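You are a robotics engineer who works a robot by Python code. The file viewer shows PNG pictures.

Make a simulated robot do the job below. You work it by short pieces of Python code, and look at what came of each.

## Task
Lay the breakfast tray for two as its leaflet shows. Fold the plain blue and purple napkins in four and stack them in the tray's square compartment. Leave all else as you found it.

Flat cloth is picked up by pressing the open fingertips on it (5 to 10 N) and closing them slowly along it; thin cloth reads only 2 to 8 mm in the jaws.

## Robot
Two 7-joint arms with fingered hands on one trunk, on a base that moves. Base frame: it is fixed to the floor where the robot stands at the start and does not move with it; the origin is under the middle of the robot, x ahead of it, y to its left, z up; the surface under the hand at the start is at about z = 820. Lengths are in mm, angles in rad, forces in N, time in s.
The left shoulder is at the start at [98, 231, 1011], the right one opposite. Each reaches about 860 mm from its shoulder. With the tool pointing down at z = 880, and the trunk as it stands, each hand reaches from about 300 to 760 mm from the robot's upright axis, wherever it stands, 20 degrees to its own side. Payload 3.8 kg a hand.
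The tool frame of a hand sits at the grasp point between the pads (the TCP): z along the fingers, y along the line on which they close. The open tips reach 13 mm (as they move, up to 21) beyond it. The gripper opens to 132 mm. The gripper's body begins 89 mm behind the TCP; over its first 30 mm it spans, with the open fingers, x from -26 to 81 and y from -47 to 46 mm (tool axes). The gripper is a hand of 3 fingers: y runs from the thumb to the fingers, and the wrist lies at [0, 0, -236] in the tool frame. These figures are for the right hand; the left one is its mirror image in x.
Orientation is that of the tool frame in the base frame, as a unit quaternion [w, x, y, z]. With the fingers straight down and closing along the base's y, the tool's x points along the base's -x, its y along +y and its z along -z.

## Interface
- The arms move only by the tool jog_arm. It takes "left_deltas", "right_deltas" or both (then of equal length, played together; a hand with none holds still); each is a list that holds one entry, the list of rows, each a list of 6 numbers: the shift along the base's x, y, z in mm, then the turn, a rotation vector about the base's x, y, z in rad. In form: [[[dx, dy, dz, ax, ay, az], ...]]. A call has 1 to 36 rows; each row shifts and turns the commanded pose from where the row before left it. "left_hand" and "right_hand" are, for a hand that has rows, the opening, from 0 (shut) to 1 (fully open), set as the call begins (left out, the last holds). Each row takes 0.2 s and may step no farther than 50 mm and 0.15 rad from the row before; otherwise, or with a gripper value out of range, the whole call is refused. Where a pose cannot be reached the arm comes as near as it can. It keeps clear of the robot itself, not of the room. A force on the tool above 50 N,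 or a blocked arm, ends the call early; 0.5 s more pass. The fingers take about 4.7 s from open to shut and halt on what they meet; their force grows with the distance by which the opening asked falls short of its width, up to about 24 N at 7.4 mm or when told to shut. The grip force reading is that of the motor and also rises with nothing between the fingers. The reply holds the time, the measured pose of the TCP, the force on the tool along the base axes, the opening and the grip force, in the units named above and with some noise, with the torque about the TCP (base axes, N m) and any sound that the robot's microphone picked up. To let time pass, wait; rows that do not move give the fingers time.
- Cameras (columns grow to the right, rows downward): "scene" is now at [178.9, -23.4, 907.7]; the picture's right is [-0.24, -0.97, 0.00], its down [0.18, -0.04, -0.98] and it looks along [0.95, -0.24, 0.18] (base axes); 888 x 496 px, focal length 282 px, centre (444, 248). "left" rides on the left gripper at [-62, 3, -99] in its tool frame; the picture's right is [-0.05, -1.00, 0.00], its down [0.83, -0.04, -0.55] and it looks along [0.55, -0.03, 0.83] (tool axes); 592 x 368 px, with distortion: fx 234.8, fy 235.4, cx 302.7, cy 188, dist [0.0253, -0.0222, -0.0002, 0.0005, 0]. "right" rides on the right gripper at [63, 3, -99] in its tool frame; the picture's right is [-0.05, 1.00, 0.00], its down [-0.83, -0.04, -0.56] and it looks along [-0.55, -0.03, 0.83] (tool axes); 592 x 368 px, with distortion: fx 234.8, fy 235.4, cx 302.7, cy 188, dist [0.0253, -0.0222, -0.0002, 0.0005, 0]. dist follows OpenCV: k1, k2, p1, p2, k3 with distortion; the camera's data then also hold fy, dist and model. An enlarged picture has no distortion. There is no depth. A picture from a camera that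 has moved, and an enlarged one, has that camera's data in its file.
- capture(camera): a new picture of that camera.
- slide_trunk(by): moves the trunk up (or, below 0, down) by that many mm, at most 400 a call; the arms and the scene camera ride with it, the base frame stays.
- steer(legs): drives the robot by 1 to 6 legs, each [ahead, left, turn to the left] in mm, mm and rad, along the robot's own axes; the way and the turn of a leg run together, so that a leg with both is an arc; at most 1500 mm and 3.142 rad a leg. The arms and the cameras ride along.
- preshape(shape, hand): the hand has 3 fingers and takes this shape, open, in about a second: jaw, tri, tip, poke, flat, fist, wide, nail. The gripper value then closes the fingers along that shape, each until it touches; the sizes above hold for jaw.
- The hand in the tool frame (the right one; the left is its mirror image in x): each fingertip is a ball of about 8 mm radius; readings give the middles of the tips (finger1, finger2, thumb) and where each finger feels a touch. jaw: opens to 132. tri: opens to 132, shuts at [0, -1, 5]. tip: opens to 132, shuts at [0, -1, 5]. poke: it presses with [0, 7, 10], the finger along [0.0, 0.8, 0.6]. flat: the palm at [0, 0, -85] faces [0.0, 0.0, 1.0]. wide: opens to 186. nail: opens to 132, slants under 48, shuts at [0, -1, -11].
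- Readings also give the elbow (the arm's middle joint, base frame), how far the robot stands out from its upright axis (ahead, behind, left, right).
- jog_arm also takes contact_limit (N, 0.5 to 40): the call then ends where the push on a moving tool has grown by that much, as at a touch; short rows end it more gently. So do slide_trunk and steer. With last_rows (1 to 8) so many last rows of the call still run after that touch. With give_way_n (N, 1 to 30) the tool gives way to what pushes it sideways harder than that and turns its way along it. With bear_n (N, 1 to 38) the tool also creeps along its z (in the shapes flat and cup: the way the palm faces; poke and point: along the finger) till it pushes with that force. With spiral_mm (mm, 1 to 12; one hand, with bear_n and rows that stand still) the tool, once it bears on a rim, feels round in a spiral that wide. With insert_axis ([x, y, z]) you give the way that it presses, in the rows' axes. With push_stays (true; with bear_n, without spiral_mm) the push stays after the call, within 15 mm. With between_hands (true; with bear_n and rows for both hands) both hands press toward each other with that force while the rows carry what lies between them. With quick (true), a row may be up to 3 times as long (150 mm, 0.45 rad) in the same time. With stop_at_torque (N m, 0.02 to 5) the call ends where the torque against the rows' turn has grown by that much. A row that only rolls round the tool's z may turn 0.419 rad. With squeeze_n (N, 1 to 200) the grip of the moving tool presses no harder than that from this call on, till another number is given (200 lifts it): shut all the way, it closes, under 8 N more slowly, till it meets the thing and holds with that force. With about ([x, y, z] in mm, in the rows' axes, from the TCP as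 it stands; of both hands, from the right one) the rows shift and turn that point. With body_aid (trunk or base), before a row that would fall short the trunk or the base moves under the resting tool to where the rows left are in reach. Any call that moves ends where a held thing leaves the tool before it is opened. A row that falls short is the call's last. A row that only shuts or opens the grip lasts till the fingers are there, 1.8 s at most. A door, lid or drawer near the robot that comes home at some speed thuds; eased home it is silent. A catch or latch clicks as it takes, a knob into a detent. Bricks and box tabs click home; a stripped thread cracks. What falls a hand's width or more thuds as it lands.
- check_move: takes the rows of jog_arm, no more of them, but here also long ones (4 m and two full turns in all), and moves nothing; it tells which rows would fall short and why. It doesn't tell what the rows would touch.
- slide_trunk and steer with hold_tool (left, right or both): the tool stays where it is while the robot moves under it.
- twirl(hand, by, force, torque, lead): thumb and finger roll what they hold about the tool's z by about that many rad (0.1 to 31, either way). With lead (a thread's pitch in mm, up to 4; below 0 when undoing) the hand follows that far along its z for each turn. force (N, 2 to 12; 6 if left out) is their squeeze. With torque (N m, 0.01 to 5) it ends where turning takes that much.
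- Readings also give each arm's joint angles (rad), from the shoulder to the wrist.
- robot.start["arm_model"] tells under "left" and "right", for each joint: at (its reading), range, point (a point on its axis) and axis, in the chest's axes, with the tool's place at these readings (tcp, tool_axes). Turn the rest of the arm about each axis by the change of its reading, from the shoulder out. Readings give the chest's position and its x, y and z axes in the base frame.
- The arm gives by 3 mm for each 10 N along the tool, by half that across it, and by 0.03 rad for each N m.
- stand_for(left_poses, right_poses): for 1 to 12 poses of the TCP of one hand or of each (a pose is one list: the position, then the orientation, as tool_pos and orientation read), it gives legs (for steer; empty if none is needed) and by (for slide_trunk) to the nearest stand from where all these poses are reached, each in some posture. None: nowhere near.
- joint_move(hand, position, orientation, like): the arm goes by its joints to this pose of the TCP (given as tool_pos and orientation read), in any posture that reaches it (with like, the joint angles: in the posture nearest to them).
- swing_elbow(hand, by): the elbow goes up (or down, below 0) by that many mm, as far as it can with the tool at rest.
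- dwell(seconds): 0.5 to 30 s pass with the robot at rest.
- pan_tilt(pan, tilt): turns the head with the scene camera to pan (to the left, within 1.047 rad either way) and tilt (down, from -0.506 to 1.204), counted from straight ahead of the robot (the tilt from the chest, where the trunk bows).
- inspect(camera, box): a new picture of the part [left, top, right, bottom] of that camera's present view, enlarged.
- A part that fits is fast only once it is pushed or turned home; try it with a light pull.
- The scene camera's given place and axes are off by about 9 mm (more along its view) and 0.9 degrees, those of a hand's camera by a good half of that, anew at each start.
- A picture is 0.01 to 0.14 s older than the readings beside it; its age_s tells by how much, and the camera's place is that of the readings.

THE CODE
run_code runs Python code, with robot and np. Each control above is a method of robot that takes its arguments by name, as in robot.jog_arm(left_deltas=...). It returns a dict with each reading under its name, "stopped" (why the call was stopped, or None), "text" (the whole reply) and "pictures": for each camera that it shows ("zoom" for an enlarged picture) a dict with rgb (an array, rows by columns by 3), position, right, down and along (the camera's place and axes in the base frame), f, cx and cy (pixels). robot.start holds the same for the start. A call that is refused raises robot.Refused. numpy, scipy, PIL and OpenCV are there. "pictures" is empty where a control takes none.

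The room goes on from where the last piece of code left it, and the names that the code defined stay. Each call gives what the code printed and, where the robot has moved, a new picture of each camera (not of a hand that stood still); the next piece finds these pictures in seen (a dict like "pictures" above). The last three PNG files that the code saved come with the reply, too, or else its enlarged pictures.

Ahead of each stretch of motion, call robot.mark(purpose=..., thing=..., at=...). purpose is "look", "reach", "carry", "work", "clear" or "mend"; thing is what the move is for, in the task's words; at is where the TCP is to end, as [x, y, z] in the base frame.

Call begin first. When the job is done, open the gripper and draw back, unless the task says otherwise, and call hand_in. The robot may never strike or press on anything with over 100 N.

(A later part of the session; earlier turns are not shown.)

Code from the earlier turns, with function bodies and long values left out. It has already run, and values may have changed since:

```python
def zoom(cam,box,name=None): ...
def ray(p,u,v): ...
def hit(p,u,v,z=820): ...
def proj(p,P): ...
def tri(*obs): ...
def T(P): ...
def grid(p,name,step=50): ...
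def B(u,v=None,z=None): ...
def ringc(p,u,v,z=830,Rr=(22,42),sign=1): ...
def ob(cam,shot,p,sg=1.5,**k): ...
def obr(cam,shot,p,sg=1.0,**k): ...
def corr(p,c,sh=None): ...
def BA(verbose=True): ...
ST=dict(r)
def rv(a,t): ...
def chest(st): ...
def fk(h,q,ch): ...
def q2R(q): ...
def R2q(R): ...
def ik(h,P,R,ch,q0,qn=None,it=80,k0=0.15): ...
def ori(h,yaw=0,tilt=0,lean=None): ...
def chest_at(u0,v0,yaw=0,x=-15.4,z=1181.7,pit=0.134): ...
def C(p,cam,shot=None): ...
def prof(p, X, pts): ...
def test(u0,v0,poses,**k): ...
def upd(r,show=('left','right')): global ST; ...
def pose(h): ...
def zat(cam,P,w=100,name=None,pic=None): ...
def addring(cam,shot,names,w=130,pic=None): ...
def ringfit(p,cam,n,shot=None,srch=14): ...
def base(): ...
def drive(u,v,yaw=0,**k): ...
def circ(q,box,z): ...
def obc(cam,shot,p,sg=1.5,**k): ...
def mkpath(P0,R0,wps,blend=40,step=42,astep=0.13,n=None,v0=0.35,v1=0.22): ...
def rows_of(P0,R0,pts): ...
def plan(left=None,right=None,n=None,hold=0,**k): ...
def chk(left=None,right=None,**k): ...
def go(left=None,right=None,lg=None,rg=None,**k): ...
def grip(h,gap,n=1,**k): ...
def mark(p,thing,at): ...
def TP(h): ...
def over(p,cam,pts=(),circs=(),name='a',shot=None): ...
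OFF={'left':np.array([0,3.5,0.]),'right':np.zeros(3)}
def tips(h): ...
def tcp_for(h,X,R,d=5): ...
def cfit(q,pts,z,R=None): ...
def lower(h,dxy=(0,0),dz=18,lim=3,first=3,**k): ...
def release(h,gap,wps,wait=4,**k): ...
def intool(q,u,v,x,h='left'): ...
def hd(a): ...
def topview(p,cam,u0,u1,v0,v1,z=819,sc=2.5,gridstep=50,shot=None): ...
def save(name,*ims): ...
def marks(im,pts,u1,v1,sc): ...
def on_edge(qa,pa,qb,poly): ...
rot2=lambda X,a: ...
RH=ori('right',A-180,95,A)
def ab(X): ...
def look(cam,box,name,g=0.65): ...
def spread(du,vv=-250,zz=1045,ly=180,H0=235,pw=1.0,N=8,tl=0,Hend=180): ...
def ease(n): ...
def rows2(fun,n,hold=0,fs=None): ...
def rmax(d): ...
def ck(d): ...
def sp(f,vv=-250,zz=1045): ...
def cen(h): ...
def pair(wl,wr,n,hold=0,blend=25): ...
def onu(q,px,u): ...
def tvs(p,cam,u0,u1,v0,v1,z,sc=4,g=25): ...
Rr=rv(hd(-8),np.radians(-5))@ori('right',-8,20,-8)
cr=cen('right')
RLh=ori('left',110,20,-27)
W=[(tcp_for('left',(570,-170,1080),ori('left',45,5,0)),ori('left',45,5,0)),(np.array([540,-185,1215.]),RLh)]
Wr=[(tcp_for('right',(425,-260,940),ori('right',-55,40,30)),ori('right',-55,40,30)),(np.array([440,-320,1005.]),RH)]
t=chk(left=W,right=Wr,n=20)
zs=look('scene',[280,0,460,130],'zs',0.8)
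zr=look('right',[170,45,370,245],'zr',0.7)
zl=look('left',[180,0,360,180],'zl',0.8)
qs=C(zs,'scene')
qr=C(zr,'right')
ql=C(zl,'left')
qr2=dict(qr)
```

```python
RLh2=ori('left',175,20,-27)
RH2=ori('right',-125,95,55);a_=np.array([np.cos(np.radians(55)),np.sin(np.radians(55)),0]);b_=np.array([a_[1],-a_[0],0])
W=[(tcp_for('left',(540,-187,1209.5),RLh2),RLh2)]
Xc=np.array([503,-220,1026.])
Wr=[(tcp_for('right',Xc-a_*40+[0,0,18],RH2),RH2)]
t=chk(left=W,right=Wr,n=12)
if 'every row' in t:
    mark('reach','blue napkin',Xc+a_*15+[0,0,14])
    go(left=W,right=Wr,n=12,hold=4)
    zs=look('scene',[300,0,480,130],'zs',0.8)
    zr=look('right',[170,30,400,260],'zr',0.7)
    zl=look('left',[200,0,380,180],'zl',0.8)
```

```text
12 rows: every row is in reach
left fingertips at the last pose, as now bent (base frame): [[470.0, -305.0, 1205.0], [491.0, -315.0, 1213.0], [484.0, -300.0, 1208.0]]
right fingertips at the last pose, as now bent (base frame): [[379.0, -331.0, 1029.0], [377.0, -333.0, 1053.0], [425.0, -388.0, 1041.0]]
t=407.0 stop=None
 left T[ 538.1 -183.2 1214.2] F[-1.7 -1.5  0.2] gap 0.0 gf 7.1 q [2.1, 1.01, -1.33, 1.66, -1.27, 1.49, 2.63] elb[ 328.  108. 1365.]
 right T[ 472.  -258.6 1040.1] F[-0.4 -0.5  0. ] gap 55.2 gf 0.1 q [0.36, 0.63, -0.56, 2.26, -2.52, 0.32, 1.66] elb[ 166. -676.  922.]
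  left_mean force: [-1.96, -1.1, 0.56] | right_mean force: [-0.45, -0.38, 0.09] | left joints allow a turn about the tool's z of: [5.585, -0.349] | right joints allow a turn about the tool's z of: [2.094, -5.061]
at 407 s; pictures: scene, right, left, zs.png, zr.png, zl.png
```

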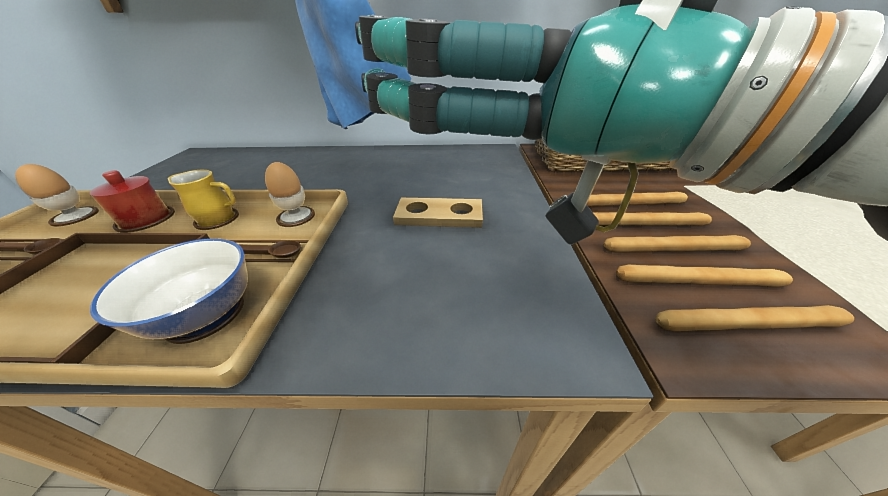

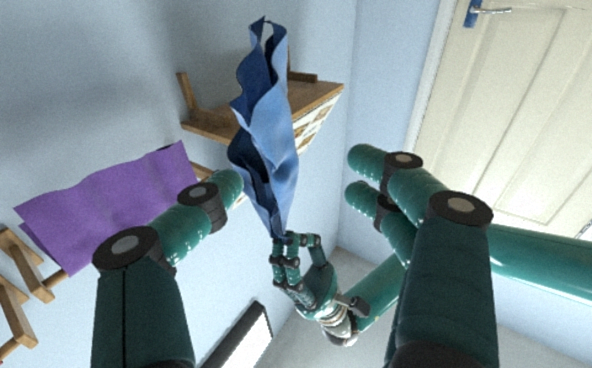

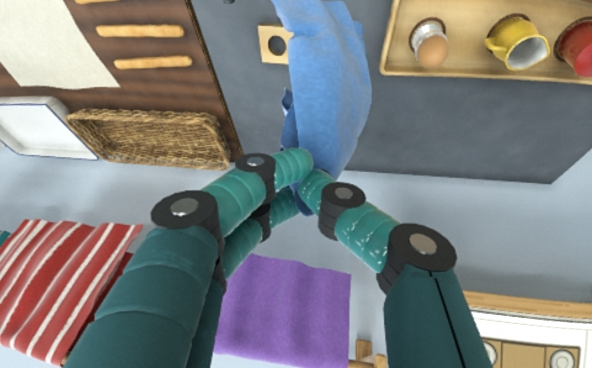

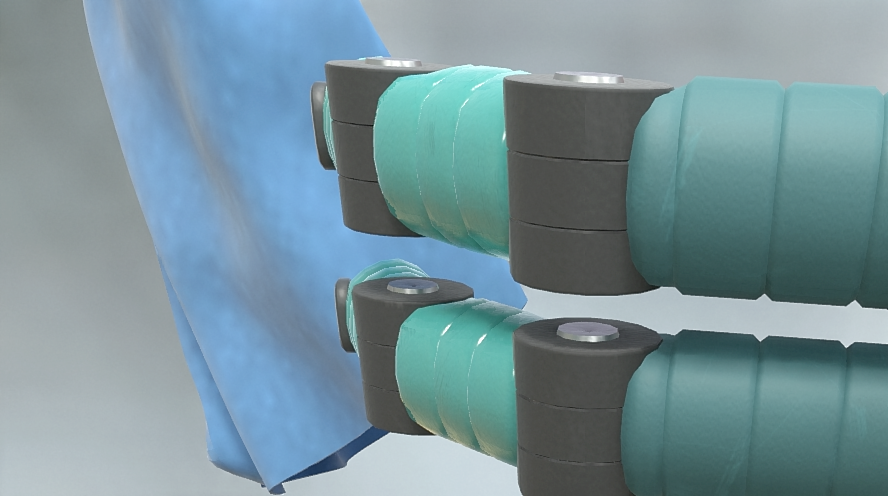

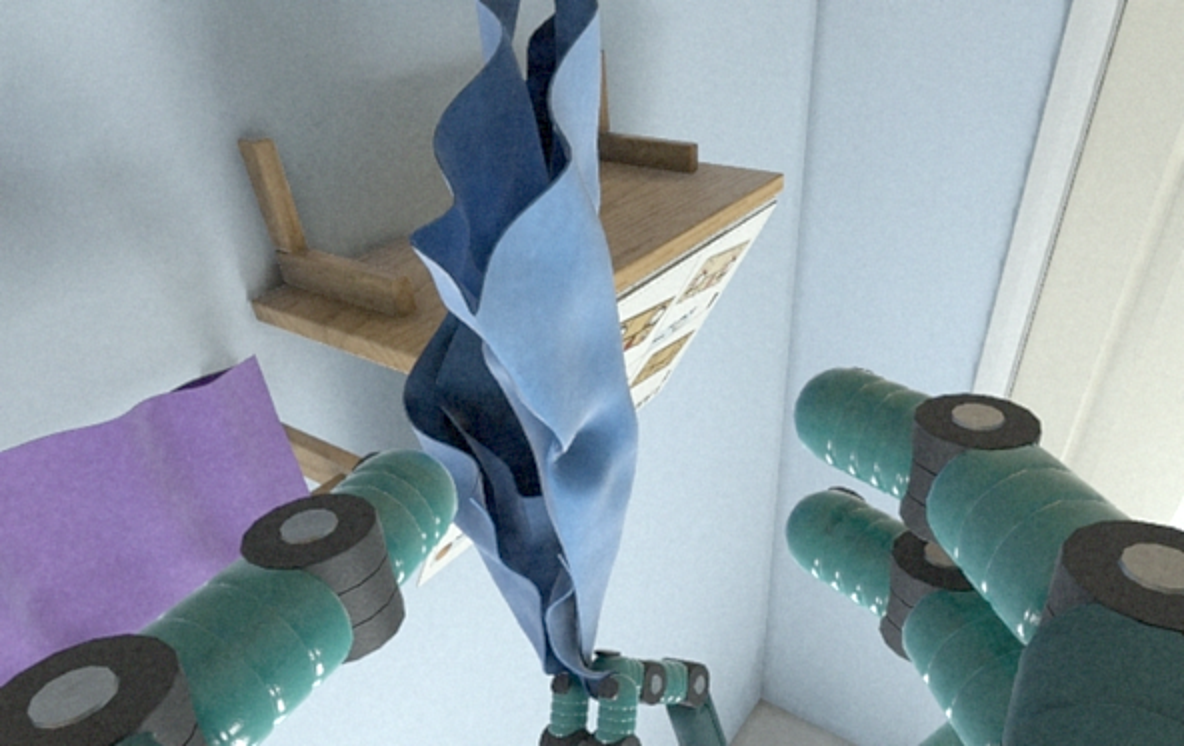

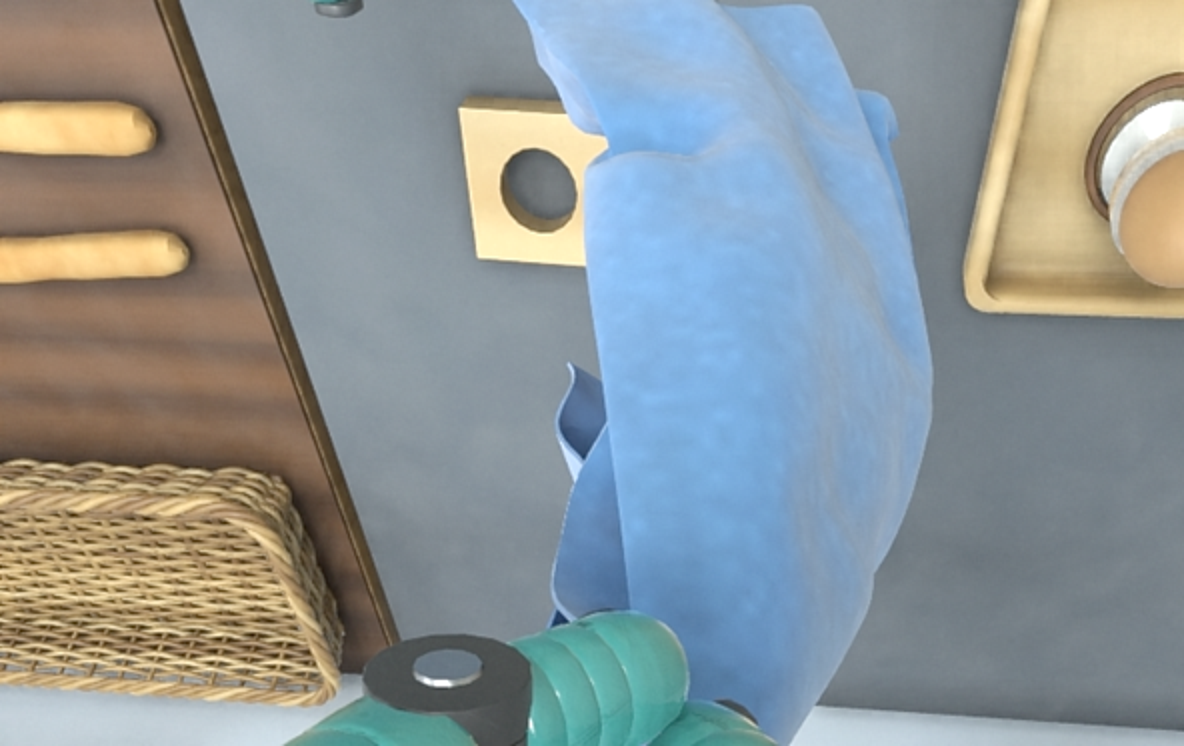

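```python
import inspect as _i
print(cen('left'),cen('right'))
ps=robot.capture(camera='scene')['pictures']['scene']
pr=robot.capture(camera='right')['pictures']['right']
pl=robot.capture(camera='left')['pictures']['left']
from PIL import Image
Image.fromarray(ps['rgb']).save('s.png');Image.fromarray(pr['rgb']).resize((1184,736)).save('r.png');Image.fromarray(pl['rgb']).resize((1184,736)).save('l.png')
```

```text
[ 539.3 -186.  1209.3] [ 479.7 -252.5 1043.8]
at 407 s; pictures: s.png, r.png, l.png
```

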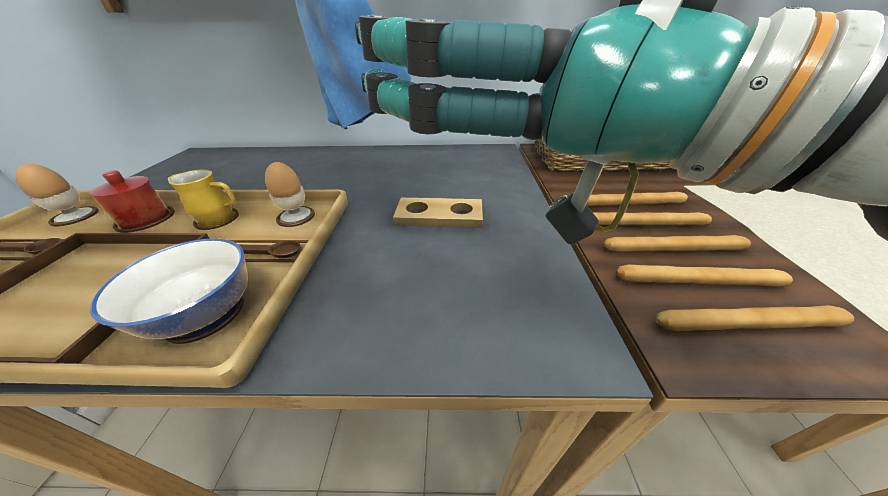

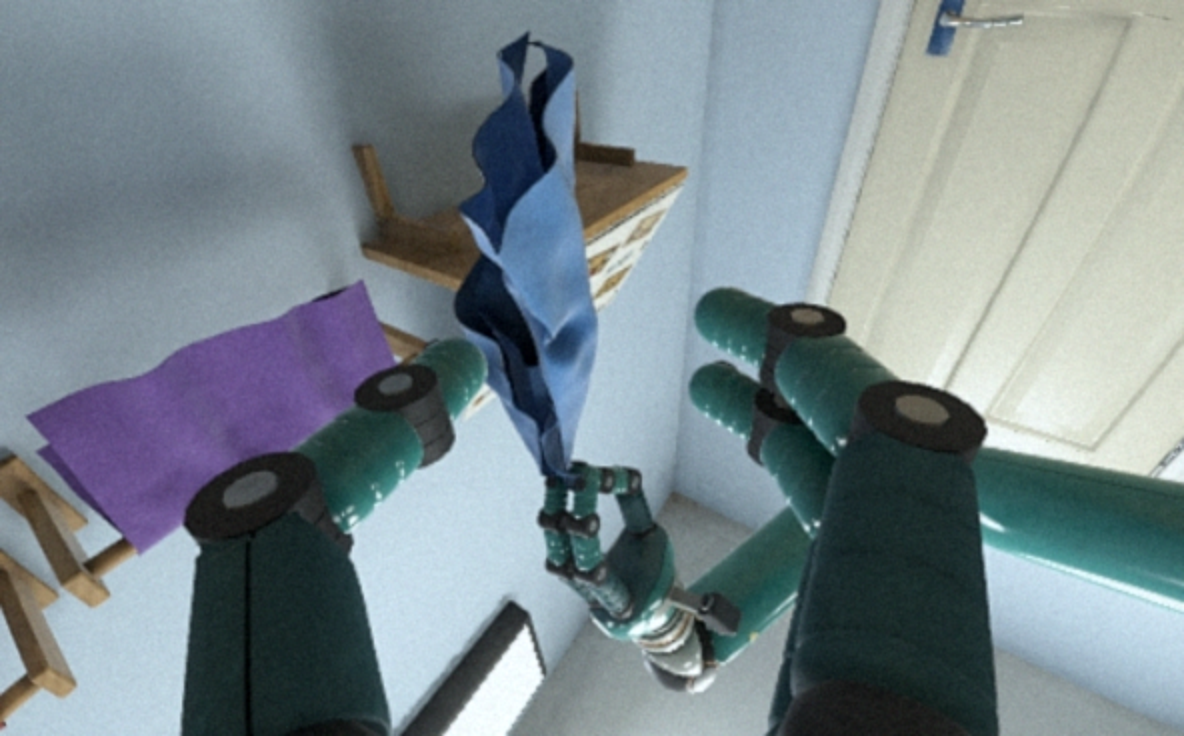

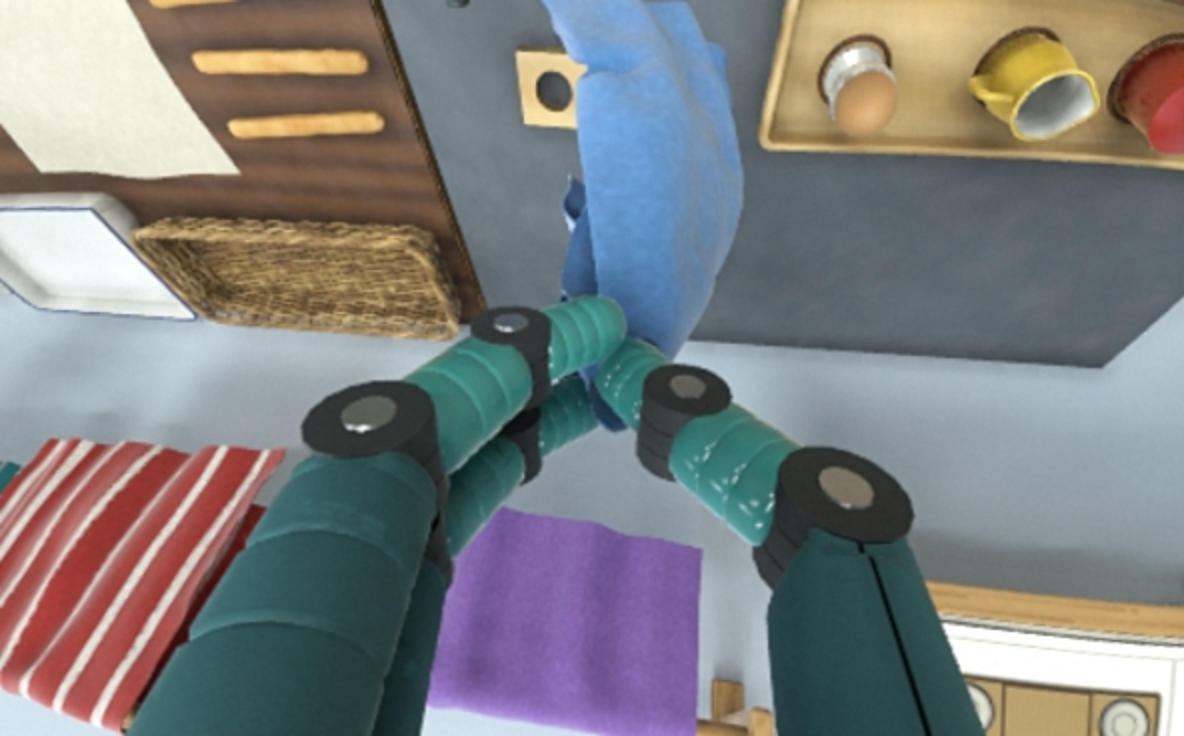

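```python
zs=look('scene',[280,10,460,140],'zs')
zr=look('right',[200,60,380,240],'zr')
print(zs['rgb'].shape,zr['rgb'].shape)
print(a_,b_,Xc,T(tips('right')))
```

```text
(496, 888, 3) (373, 592, 3)
[0.6 0.8 0. ] [ 0.8 -0.6  0. ] [ 503. -220. 1026.] [[ 451.7 -229.6 1031.9]
 [ 450.1 -232.2 1056.7]
 [ 508.5 -274.2 1043.3]]
at 407 s; pictures: zs.png, zr.png
```

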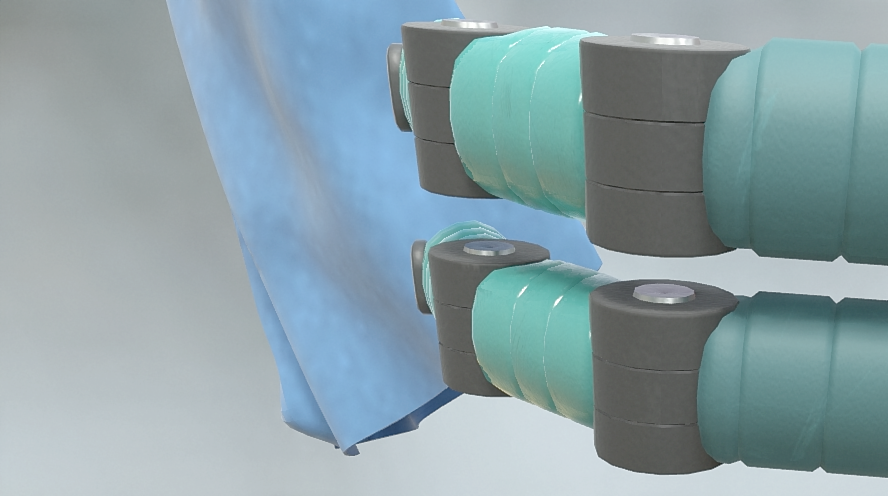

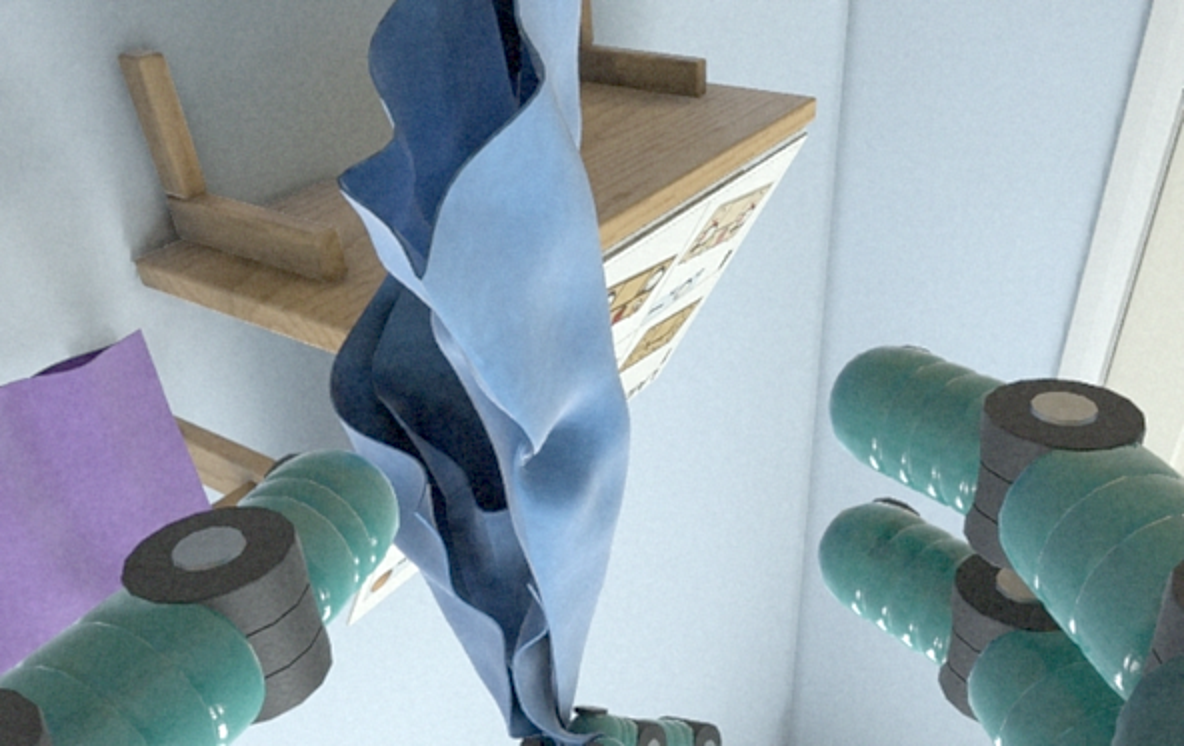

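```python
qs=C(zs,'scene');qr=C(zr,'right')
X,e=tri((qs,612,280),(qr,425/2,295/2));print(T(X),e)
# offset of right hand: compare fingertip projections
for q,n in((qs,'scene'),(qr,'right')):
    print(n,proj(q,tips('right'))*(2 if n=='right' else 1))
c0=cen('right')
def rel(X): d=np.array(X)-c0; return np.round([d@a_,d@b_,d[2]],1)
print('rel',rel(T(X)))
for uv in [(425,295),(480,390),(530,455)]:
    o,d=ray(qr,uv[0]/2,uv[1]/2)
    print(uv,[rel(T(o+d*s)) for s in (130,140,150,160,170,180)])
print(rel(cen('left')))
o,d=ray(qs,612,280);print([rel(T(o+d*s)) for s in (230,240,250,260,270)])
o,d=ray(qs,460,15);print([rel(T(o+d*s)) for s in (240,250,260,270,280)])
o,d=ray(qs,590,240);print([rel(T(o+d*s)) for s in (240,250,260,270,280)])
```

```text
[ 509.9 -243.9 1019.7] [6.6, 6.6]
scene [[505.3 216.3]
 [495.7   6. ]
 [783.7 104.4]]
right [[884.2 396.2]
 [867.4 561.9]
 [327.  510.1]]
rel [ 24.4  19.8 -24.2]
(425, 295) [array([ 11.9,  21. , -23.9]), array([ 20.8,  23.2, -19.7]), array([ 29.6,  25.4, -15.6]), array([ 38.4,  27.6, -11.5]), array([47.3, 29.9, -7.3]), array([56.1, 32.1, -3.2])]
(480, 390) [array([  7.3,  15.2, -12.5]), array([15.8, 16.9, -7.5]), array([24.2, 18.7, -2.5]), array([32.7, 20.5,  2.5]), array([41.2, 22.2,  7.5]), array([49.7, 24. , 12.5])]
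(530, 455) [array([ 3.4,  9.3, -4.7]), array([11.6, 10.6,  0.9]), array([19.8, 11.9,  6.5]), array([27.9, 13.2, 12.1]), array([36.1, 14.5, 17.7]), array([44.3, 15.8, 23.3])]
[ 88.6  10.7 165.5]
[array([  9.6,  -4.3, -25. ]), array([ 16.1,   3.2, -26.4]), array([ 22.6,  10.7, -27.8]), array([ 29.2,  18.1, -29.2]), array([ 35.7,  25.6, -30.6])]
[array([ 33.7, -10.5,  13.1]), array([41. , -3.6, 13.4]), array([48.2,  3.3, 13.6]), array([55.4, 10.2, 13.9]), array([62.7, 17.1, 14.1])]
[array([ 19.4,   1.5, -19.8]), array([ 26. ,   8.8, -21. ]), array([ 32.6,  16.2, -22.1]), array([ 39.3,  23.6, -23.2]), array([ 45.9,  31. , -24.3])]
at 407 s; pictures: none, as the robot has not moved
```

```python
RH3=ori('right',-125,75,55)
W=lambda a,b,z: c0+a*a_+b*b_+np.array([0,0,z])
wp=[(tcp_for('right',W(10,17,0),ori('right',-125,86,55),5),ori('right',-125,86,55)),(tcp_for('right',W(46,18,-9),RH3,5),RH3)]
t=chk(right=wp);print(t[:300])
if 'every row' in t:
    mark('reach','blue napkin',wp[-1][0])
    go(right=wp,rg=62,n=7,hold=2)
    print(rel(cen('right')))
    zs=look('scene',[260,0,440,130],'zs');zr=look('right',[200,60,380,240],'zr')
```

```text
6 rows: every row is in reach
right fingertips at the last pose, as now bent (base frame): [[422.0, -318.0, 1021.0], [426.0, -315.0, 1045.0], [471.0, -372.0, 1033.0]]
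every row is in reach
right fingertips at the last pose, as now bent (base frame): [[422.0, -318.0, 1021.0], [426.0, -315.0, 1045.0], [471.0, -372.0, 1033.0]]
t=409.1 stop=None
 right T[ 511.8 -231.7 1034.7] F[-0.3 -0.9  0. ] gap 61.2 gf 0.0 q [0.64, 0.59, -0.56, 2.21, -2.46, 0.82, 1.79] elb[ 252. -650.  954.]
  left_mean force: [-1.96, -1.14, 0.55] | right_mean force: [-0.69, -0.65, -0.15] | right joints allow a turn about the tool's z of: [1.92, -5.585]
[45.3 17.7 -8.5]
at 409 s; pictures: scene, right, zs.png, zr.png
```

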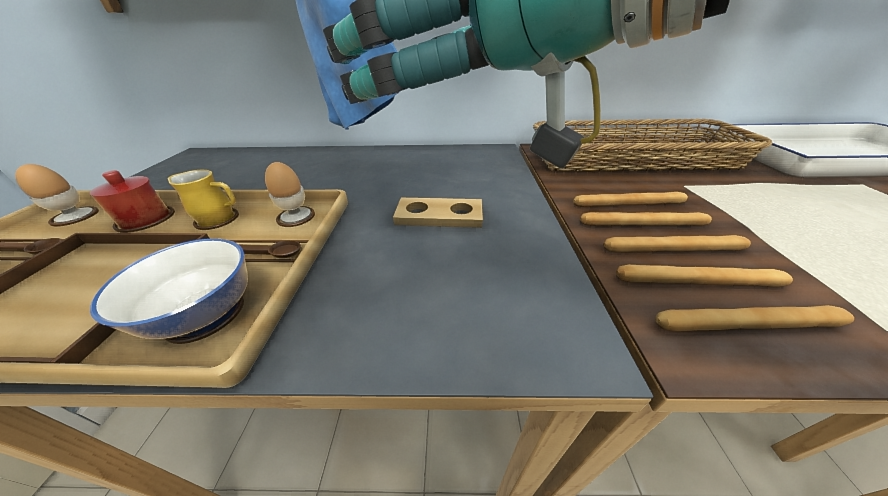

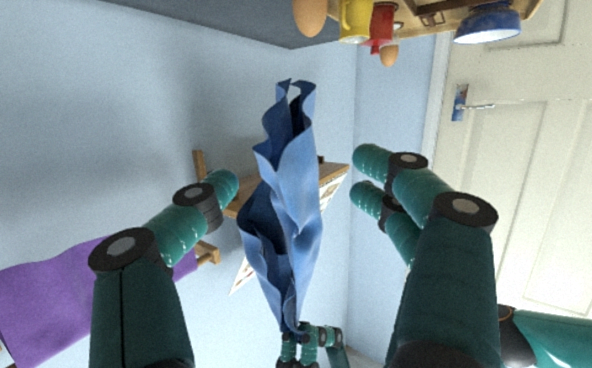

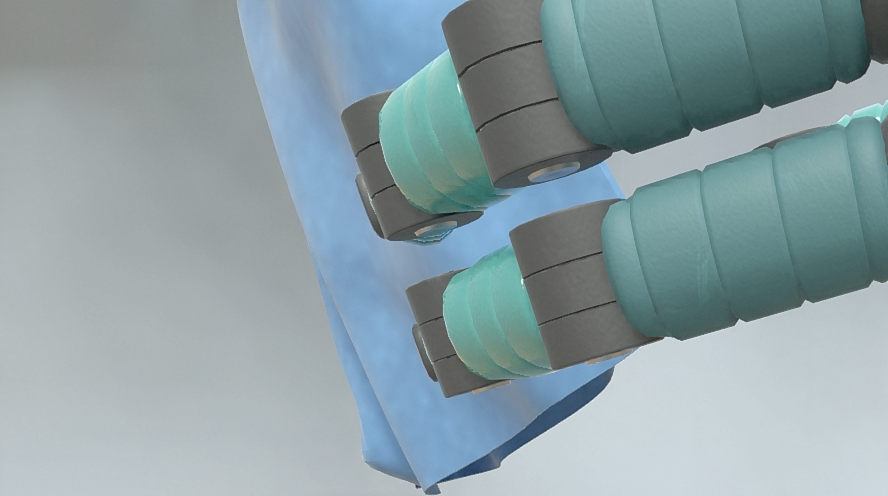

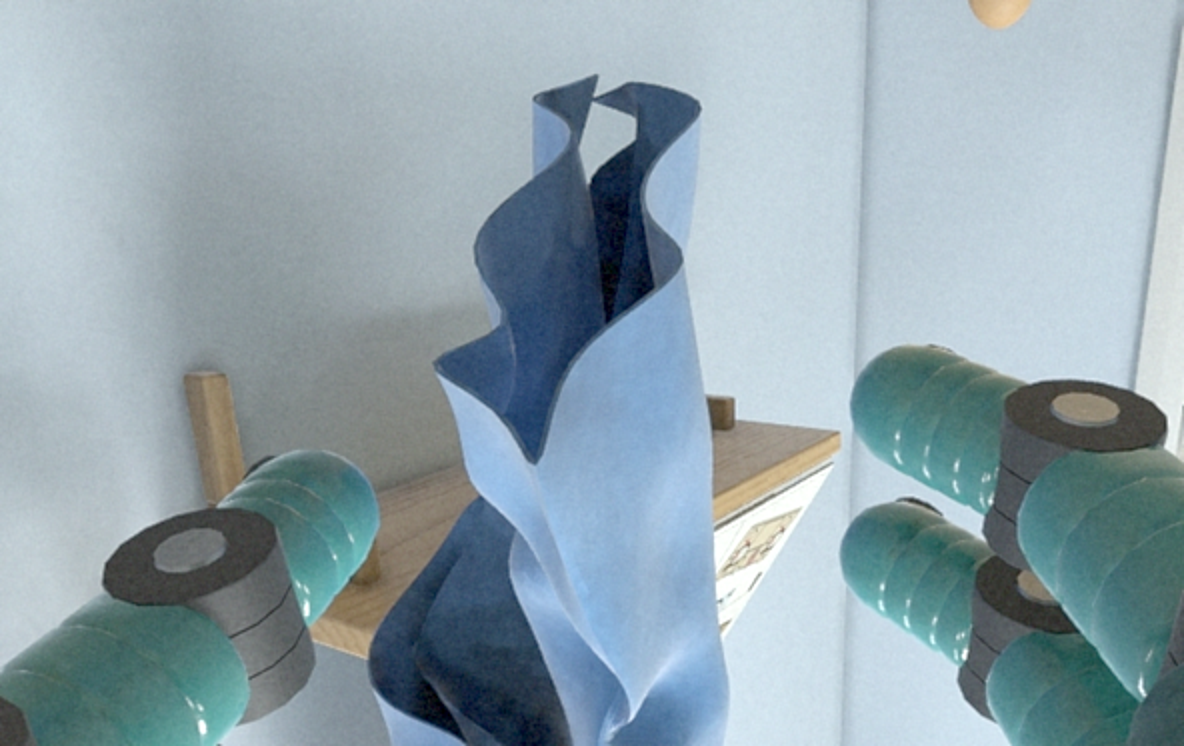

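```python
qr2=C(zr,'right')
Pt,Rt=pose('right')
def tool(X): return np.round(Rt.T@(X-Pt),1)
for nm,p1,p2 in[('corner',(425,292),(535,465)),('flare',(340,180),(435,368)),('kink',(530,455),(630,718)),('tailF',(545,85),(682,265))]:
    X,e=tri((qr,p1[0]/2,p1[1]/2),(qr2,p2[0]/2,p2[1]/2));print(nm,rel(T(X)),tool(X),e)
print([tool(x) for x in tips('right')])
```

```text
corner [ 19.7  22.7 -20.6] [ 15.1  -8.4 -12.4] [0.1, 0.1]
flare [ 46.6  38.4 -26.6] [ 14.2 -24.1  15.1] [0.8, 0.8]
kink [42.5 15.4 22.4] [-32.3  -1.1  -1.2] [0.4, 0.4]
tailF [ 50.5   6.5 -37.7] [23.8  7.8 21.7] [0.6, 0.6]
[array([ 8.2, 35.1,  9.8]), array([-15.4,  36.8,  10.2]), array([ -2.6, -42.7,   8.6])]
at 409 s; pictures: none, as the robot has not moved
```

```python
dv=Rt@np.array([-3,-3,0.])
mark('reach','blue napkin',T(Pt+dv))
upd(robot.jog_arm(right_deltas=[[list(dv/2)+[0,0,0]]*2+[[0.]*6]*10],right_hand=0,squeeze_n=7),show=['right'])
Pt,Rt=pose('right');print([tool(x) for x in tips('right')])
zr=look('right',[200,60,380,240],'zr')
```

```text
t=411.8 stop=None
 right T[ 515.7 -233.4 1037.8] F[-0.4 -0.6  0.1] gap 0.0 gf 6.7 q [0.65, 0.6, -0.55, 2.2, -2.44, 0.82, 1.78] elb[ 254. -651.  957.]
  left_mean force: [-1.98, -1.19, 0.49] | right_mean force: [-0.5, -0.62, 0.02] | right joints allow a turn about the tool's z of: [1.92, -5.585]
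[array([ 9.4,  4.8, 12. ]), array([-14.8,   2.8,  11.9]), array([-3.2, -8.7, 10.3])]
at 412 s; pictures: scene, right, zr.png
```

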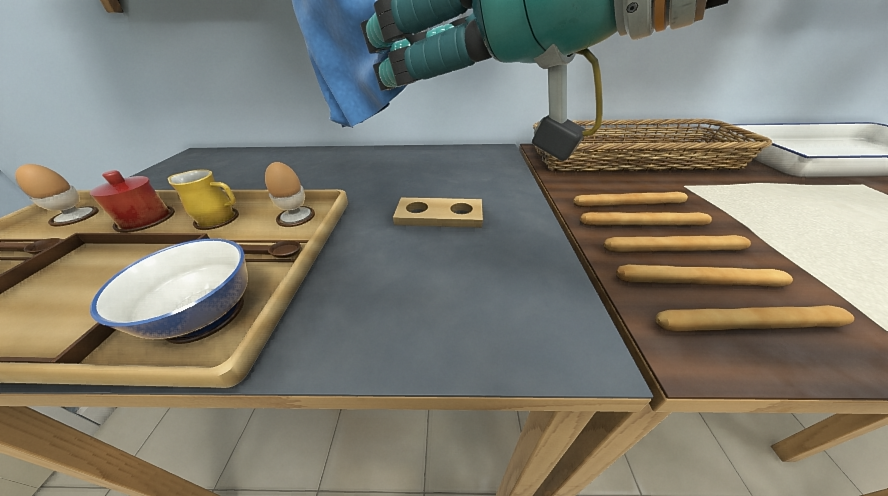

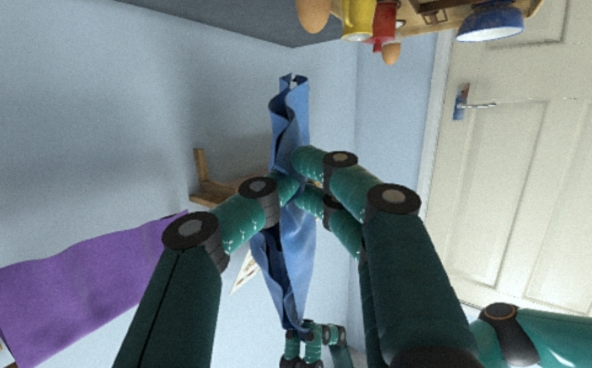

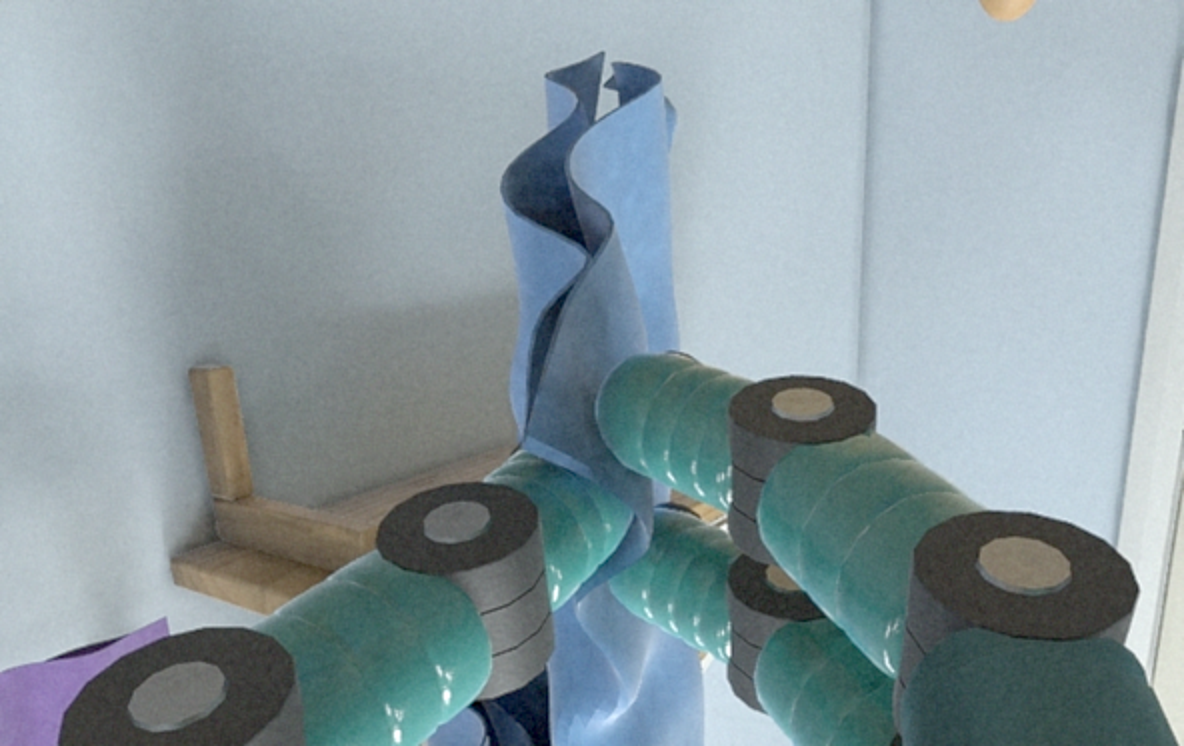

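```python
def cenR(h,d=None):
    tp=np.array(ST[h+'_fingertips']);return (tp[:2].mean(0)+tp[2])/2+OFF[h]
XL0=cen('left');XR0=cen('right');print(XL0,XR0,np.linalg.norm(XL0-XR0),cenR('left'),cenR('right'))
def tcpc(h,X,R): return np.array(X,float)-T(R@cenR(h))
def sp2(f,vv=-175,zz=1030,ul=553,D1=190):
    g=min(1,f/0.85); g=g*g*(3-2*g)*0.5+g*0.5; ph=g*np.pi/2; k=max(0,(f-0.3)/0.7); e=min(1,f/0.5)
    H=235-55*k
    Rl=ori('left',175-120*e-55*k,20*(1-g),-27); Rr=ori('right',H-360+6*k,75*(1-g),H-180)
    xl=np.array([XL0[0]+(ul-XL0[0])*g, XL0[1]+(vv-XL0[1])*k, zz+(XL0[2]-zz)*np.cos(ph)])
    zr_=XR0[2]+(zz-XR0[2])*g; D0=np.linalg.norm(XL0-XR0); D=D0+(D1-D0)*g**2; r=np.sqrt(max(D*D-(xl[2]-zr_)**2,0))
    r0=np.hypot(*(XR0-XL0)[:2]); e0=XR0[:2]-XL0[:2]-r0*np.array([np.cos(np.radians(235)),np.sin(np.radians(235))])
    xr=np.array([xl[0]+r*np.cos(np.radians(H)),xl[1]+r*np.sin(np.radians(H)),zr_])+np.r_[e0,0]*(1-g)**3
    return {'left':(tcpc('left',xl,Rl),Rl),'right':(tcpc('right',xr,Rr),Rr)}
for f in np.linspace(0,1,6): o=sp2(f);print(round(f,1),o['left'][0].round(),o['right'][0].round())
d=rows2(sp2,34,2);ck(d)
```

```text
[ 539.4 -186.  1209.2] [ 524.2 -225.4 1037.9] 176.44151269167943 [-0.2  2.1  5.4] [-3.  -2.5 11.1]
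0.0 [ 538. -183. 1214.] [ 516. -233. 1038.]
0.2 [ 542. -184. 1207.] [ 502. -248. 1039.]
0.4 [ 547. -185. 1170.] [ 455. -281. 1041.]
0.6 [ 550. -183. 1104.] [ 397. -272. 1042.]
0.8 [ 553. -180. 1045.] [ 367. -228. 1041.]
1.0 [ 553. -177. 1035.] [ 360. -173. 1041.]
{'left_deltas': (np.float64(11.0), np.float64(0.177)), 'right_deltas': (np.float64(10.0), np.float64(0.073))} ['every row is in reach']
at 412 s; pictures: scene
```

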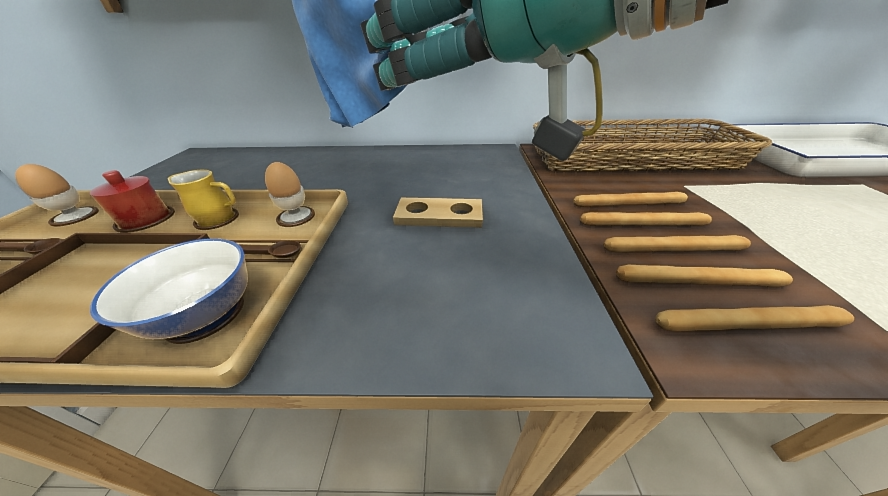

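```python
src=_i.getsource(sp2).replace('f/0.5','f/0.75');exec(src)
d=rows2(sp2,34,2)
if ck(d) and all(v[1]<0.149 for v in rmax(d).values()):
    mark('work','blue napkin',sp2(1)['right'][0])
    upd(robot.jog_arm(**d))
    print(cen('left'),cen('right'))
```

```text
{'left_deltas': (np.float64(11.0), np.float64(0.133)), 'right_deltas': (np.float64(10.0), np.float64(0.073))} ['every row is in reach']
t=419.6 stop=None
 left T[ 552.9 -176.7 1035.6] F[-0.1 -0.5 -0.1] gap 0.0 gf 7.3 q [1.74, 0.78, -1.28, 1.48, -1.41, 1.62, -0.49] elb[ 386.   71. 1253.]
 right T[ 360.  -172.2 1040.5] F[ 0.  -0.5  0. ] gap 0.0 gf 6.7 q [2.4, 0.42, -1.78, 1.78, -0.88, 1.06, 3.0] elb[ 328. -439. 1408.]
  left_mean force: [-0.24, -0.54, 0.05] | right_mean force: [0.16, -0.24, 0.07] | left joints allow a turn about the tool's z of: [2.443, -3.491] | right joints allow a turn about the tool's z of: [0.873, -6.283]
[ 553.  -174.8 1030.3] [ 363.3 -174.4 1029.2]
at 420 s; pictures: scene, right, left
```

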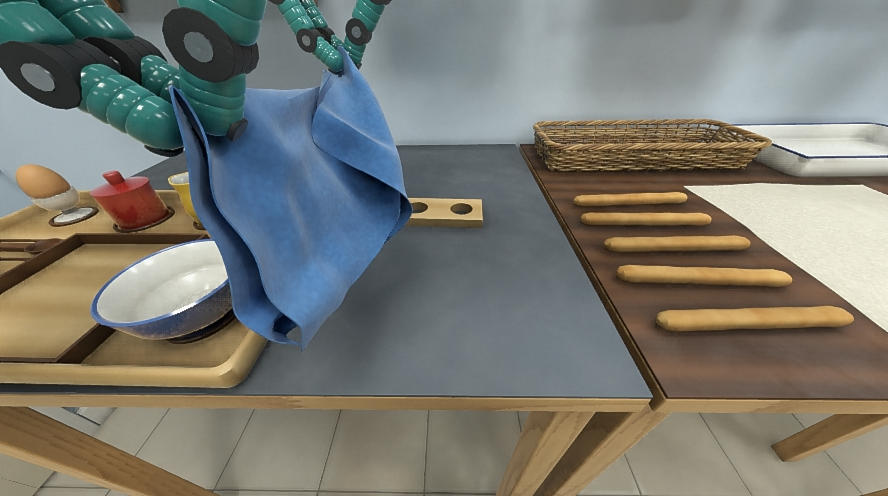

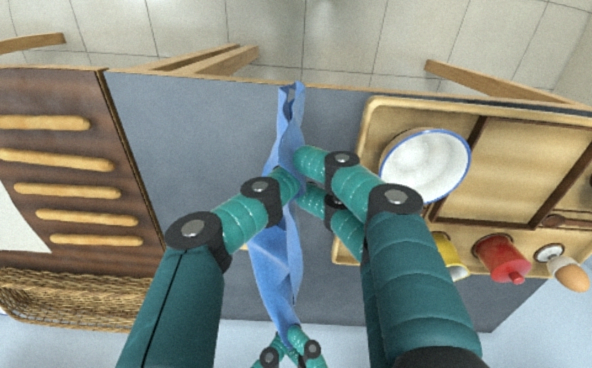

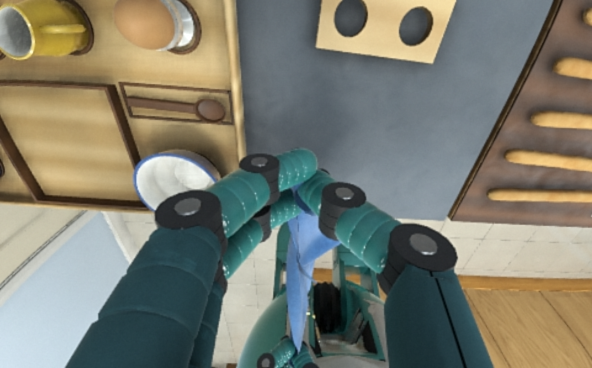

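```python
zs=look('scene',[240,30,500,290],'zs');zr=look('right',[200,190,380,368],'zr');zl=look('left',[220,150,400,368],'zl')
```

```text
at 420 s; pictures: zs.png, zr.png, zl.png
```

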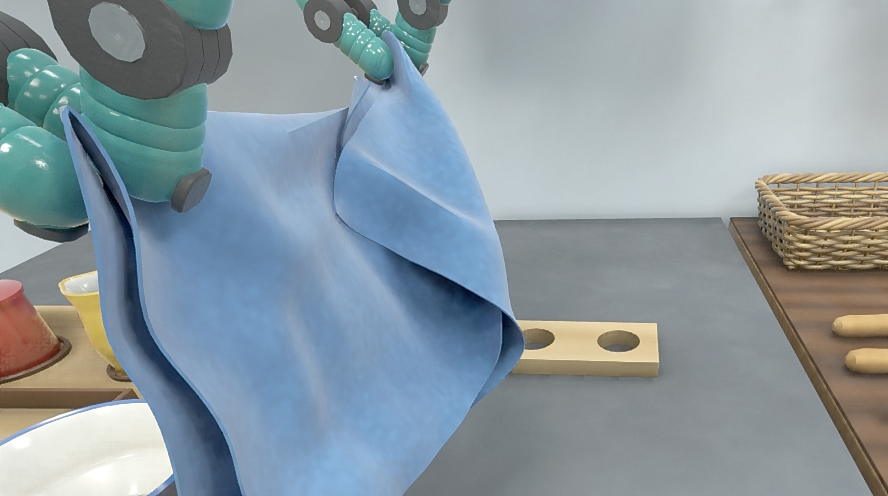

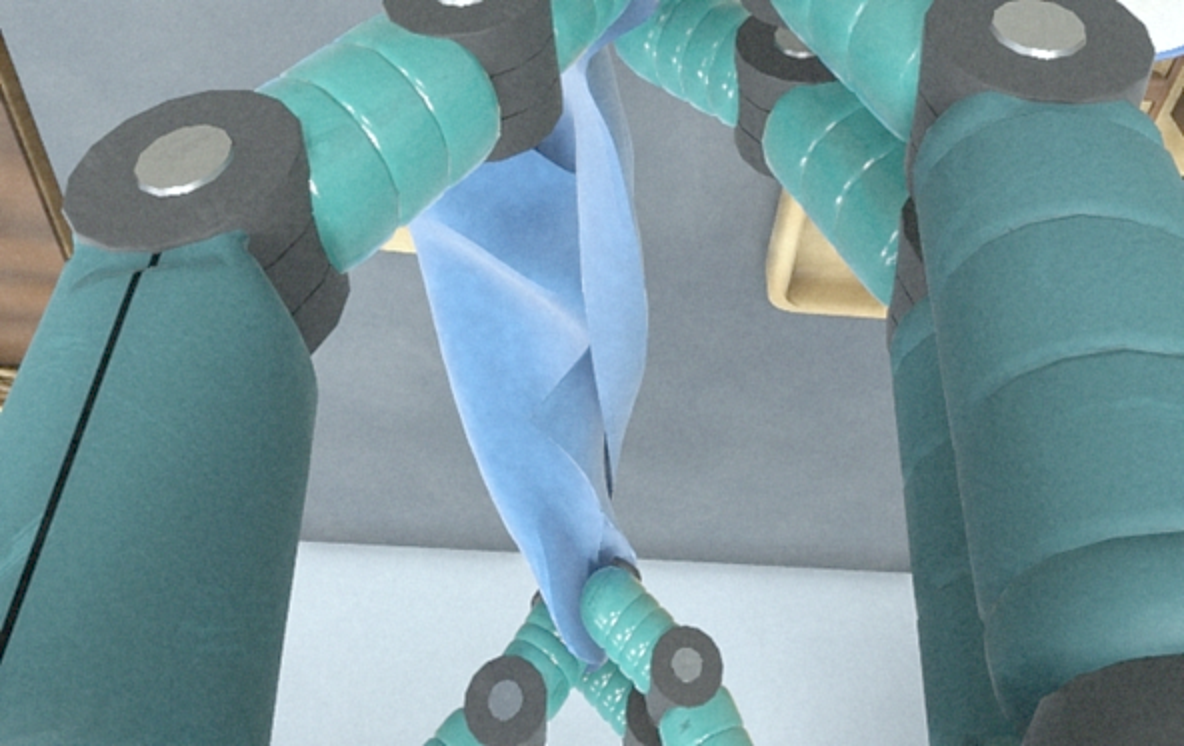

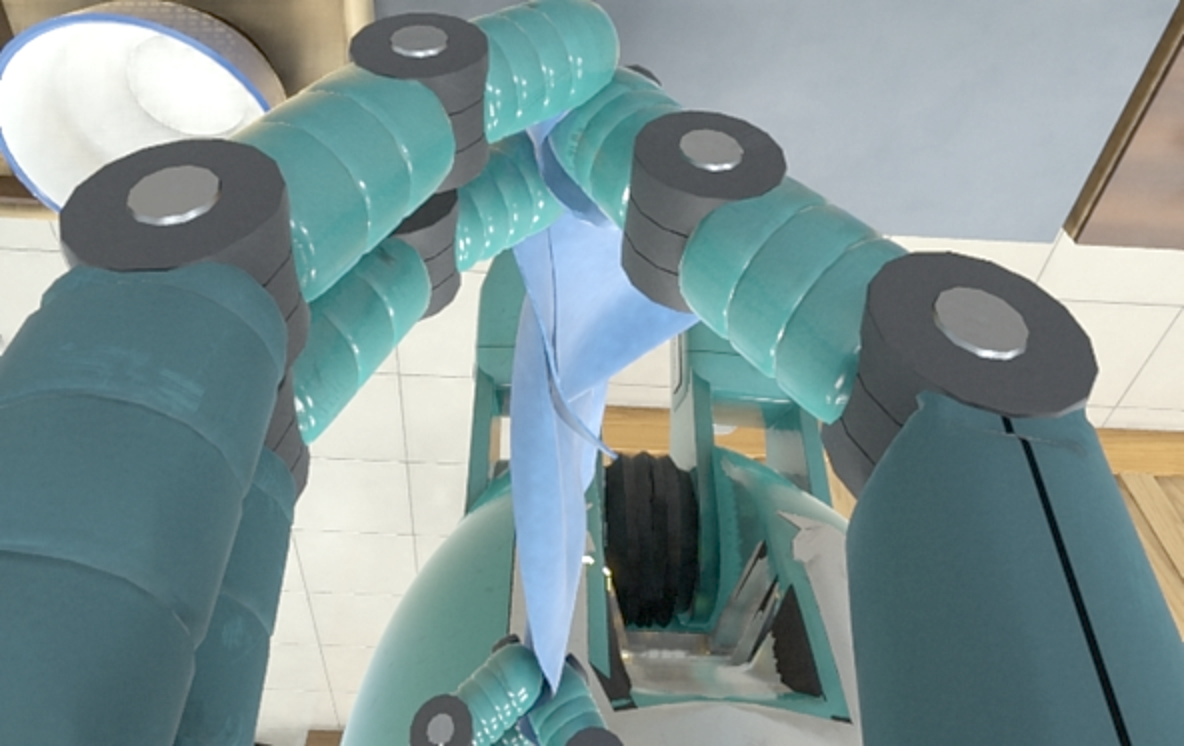

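```python
zs=look('scene',[290,40,390,130],'zs',0.8);zr=look('right',[245,255,325,335],'zr',0.9);zl=look('left',[265,205,345,295],'zl',0.9)
```

```text
at 420 s; pictures: zs.png, zr.png, zl.png
```

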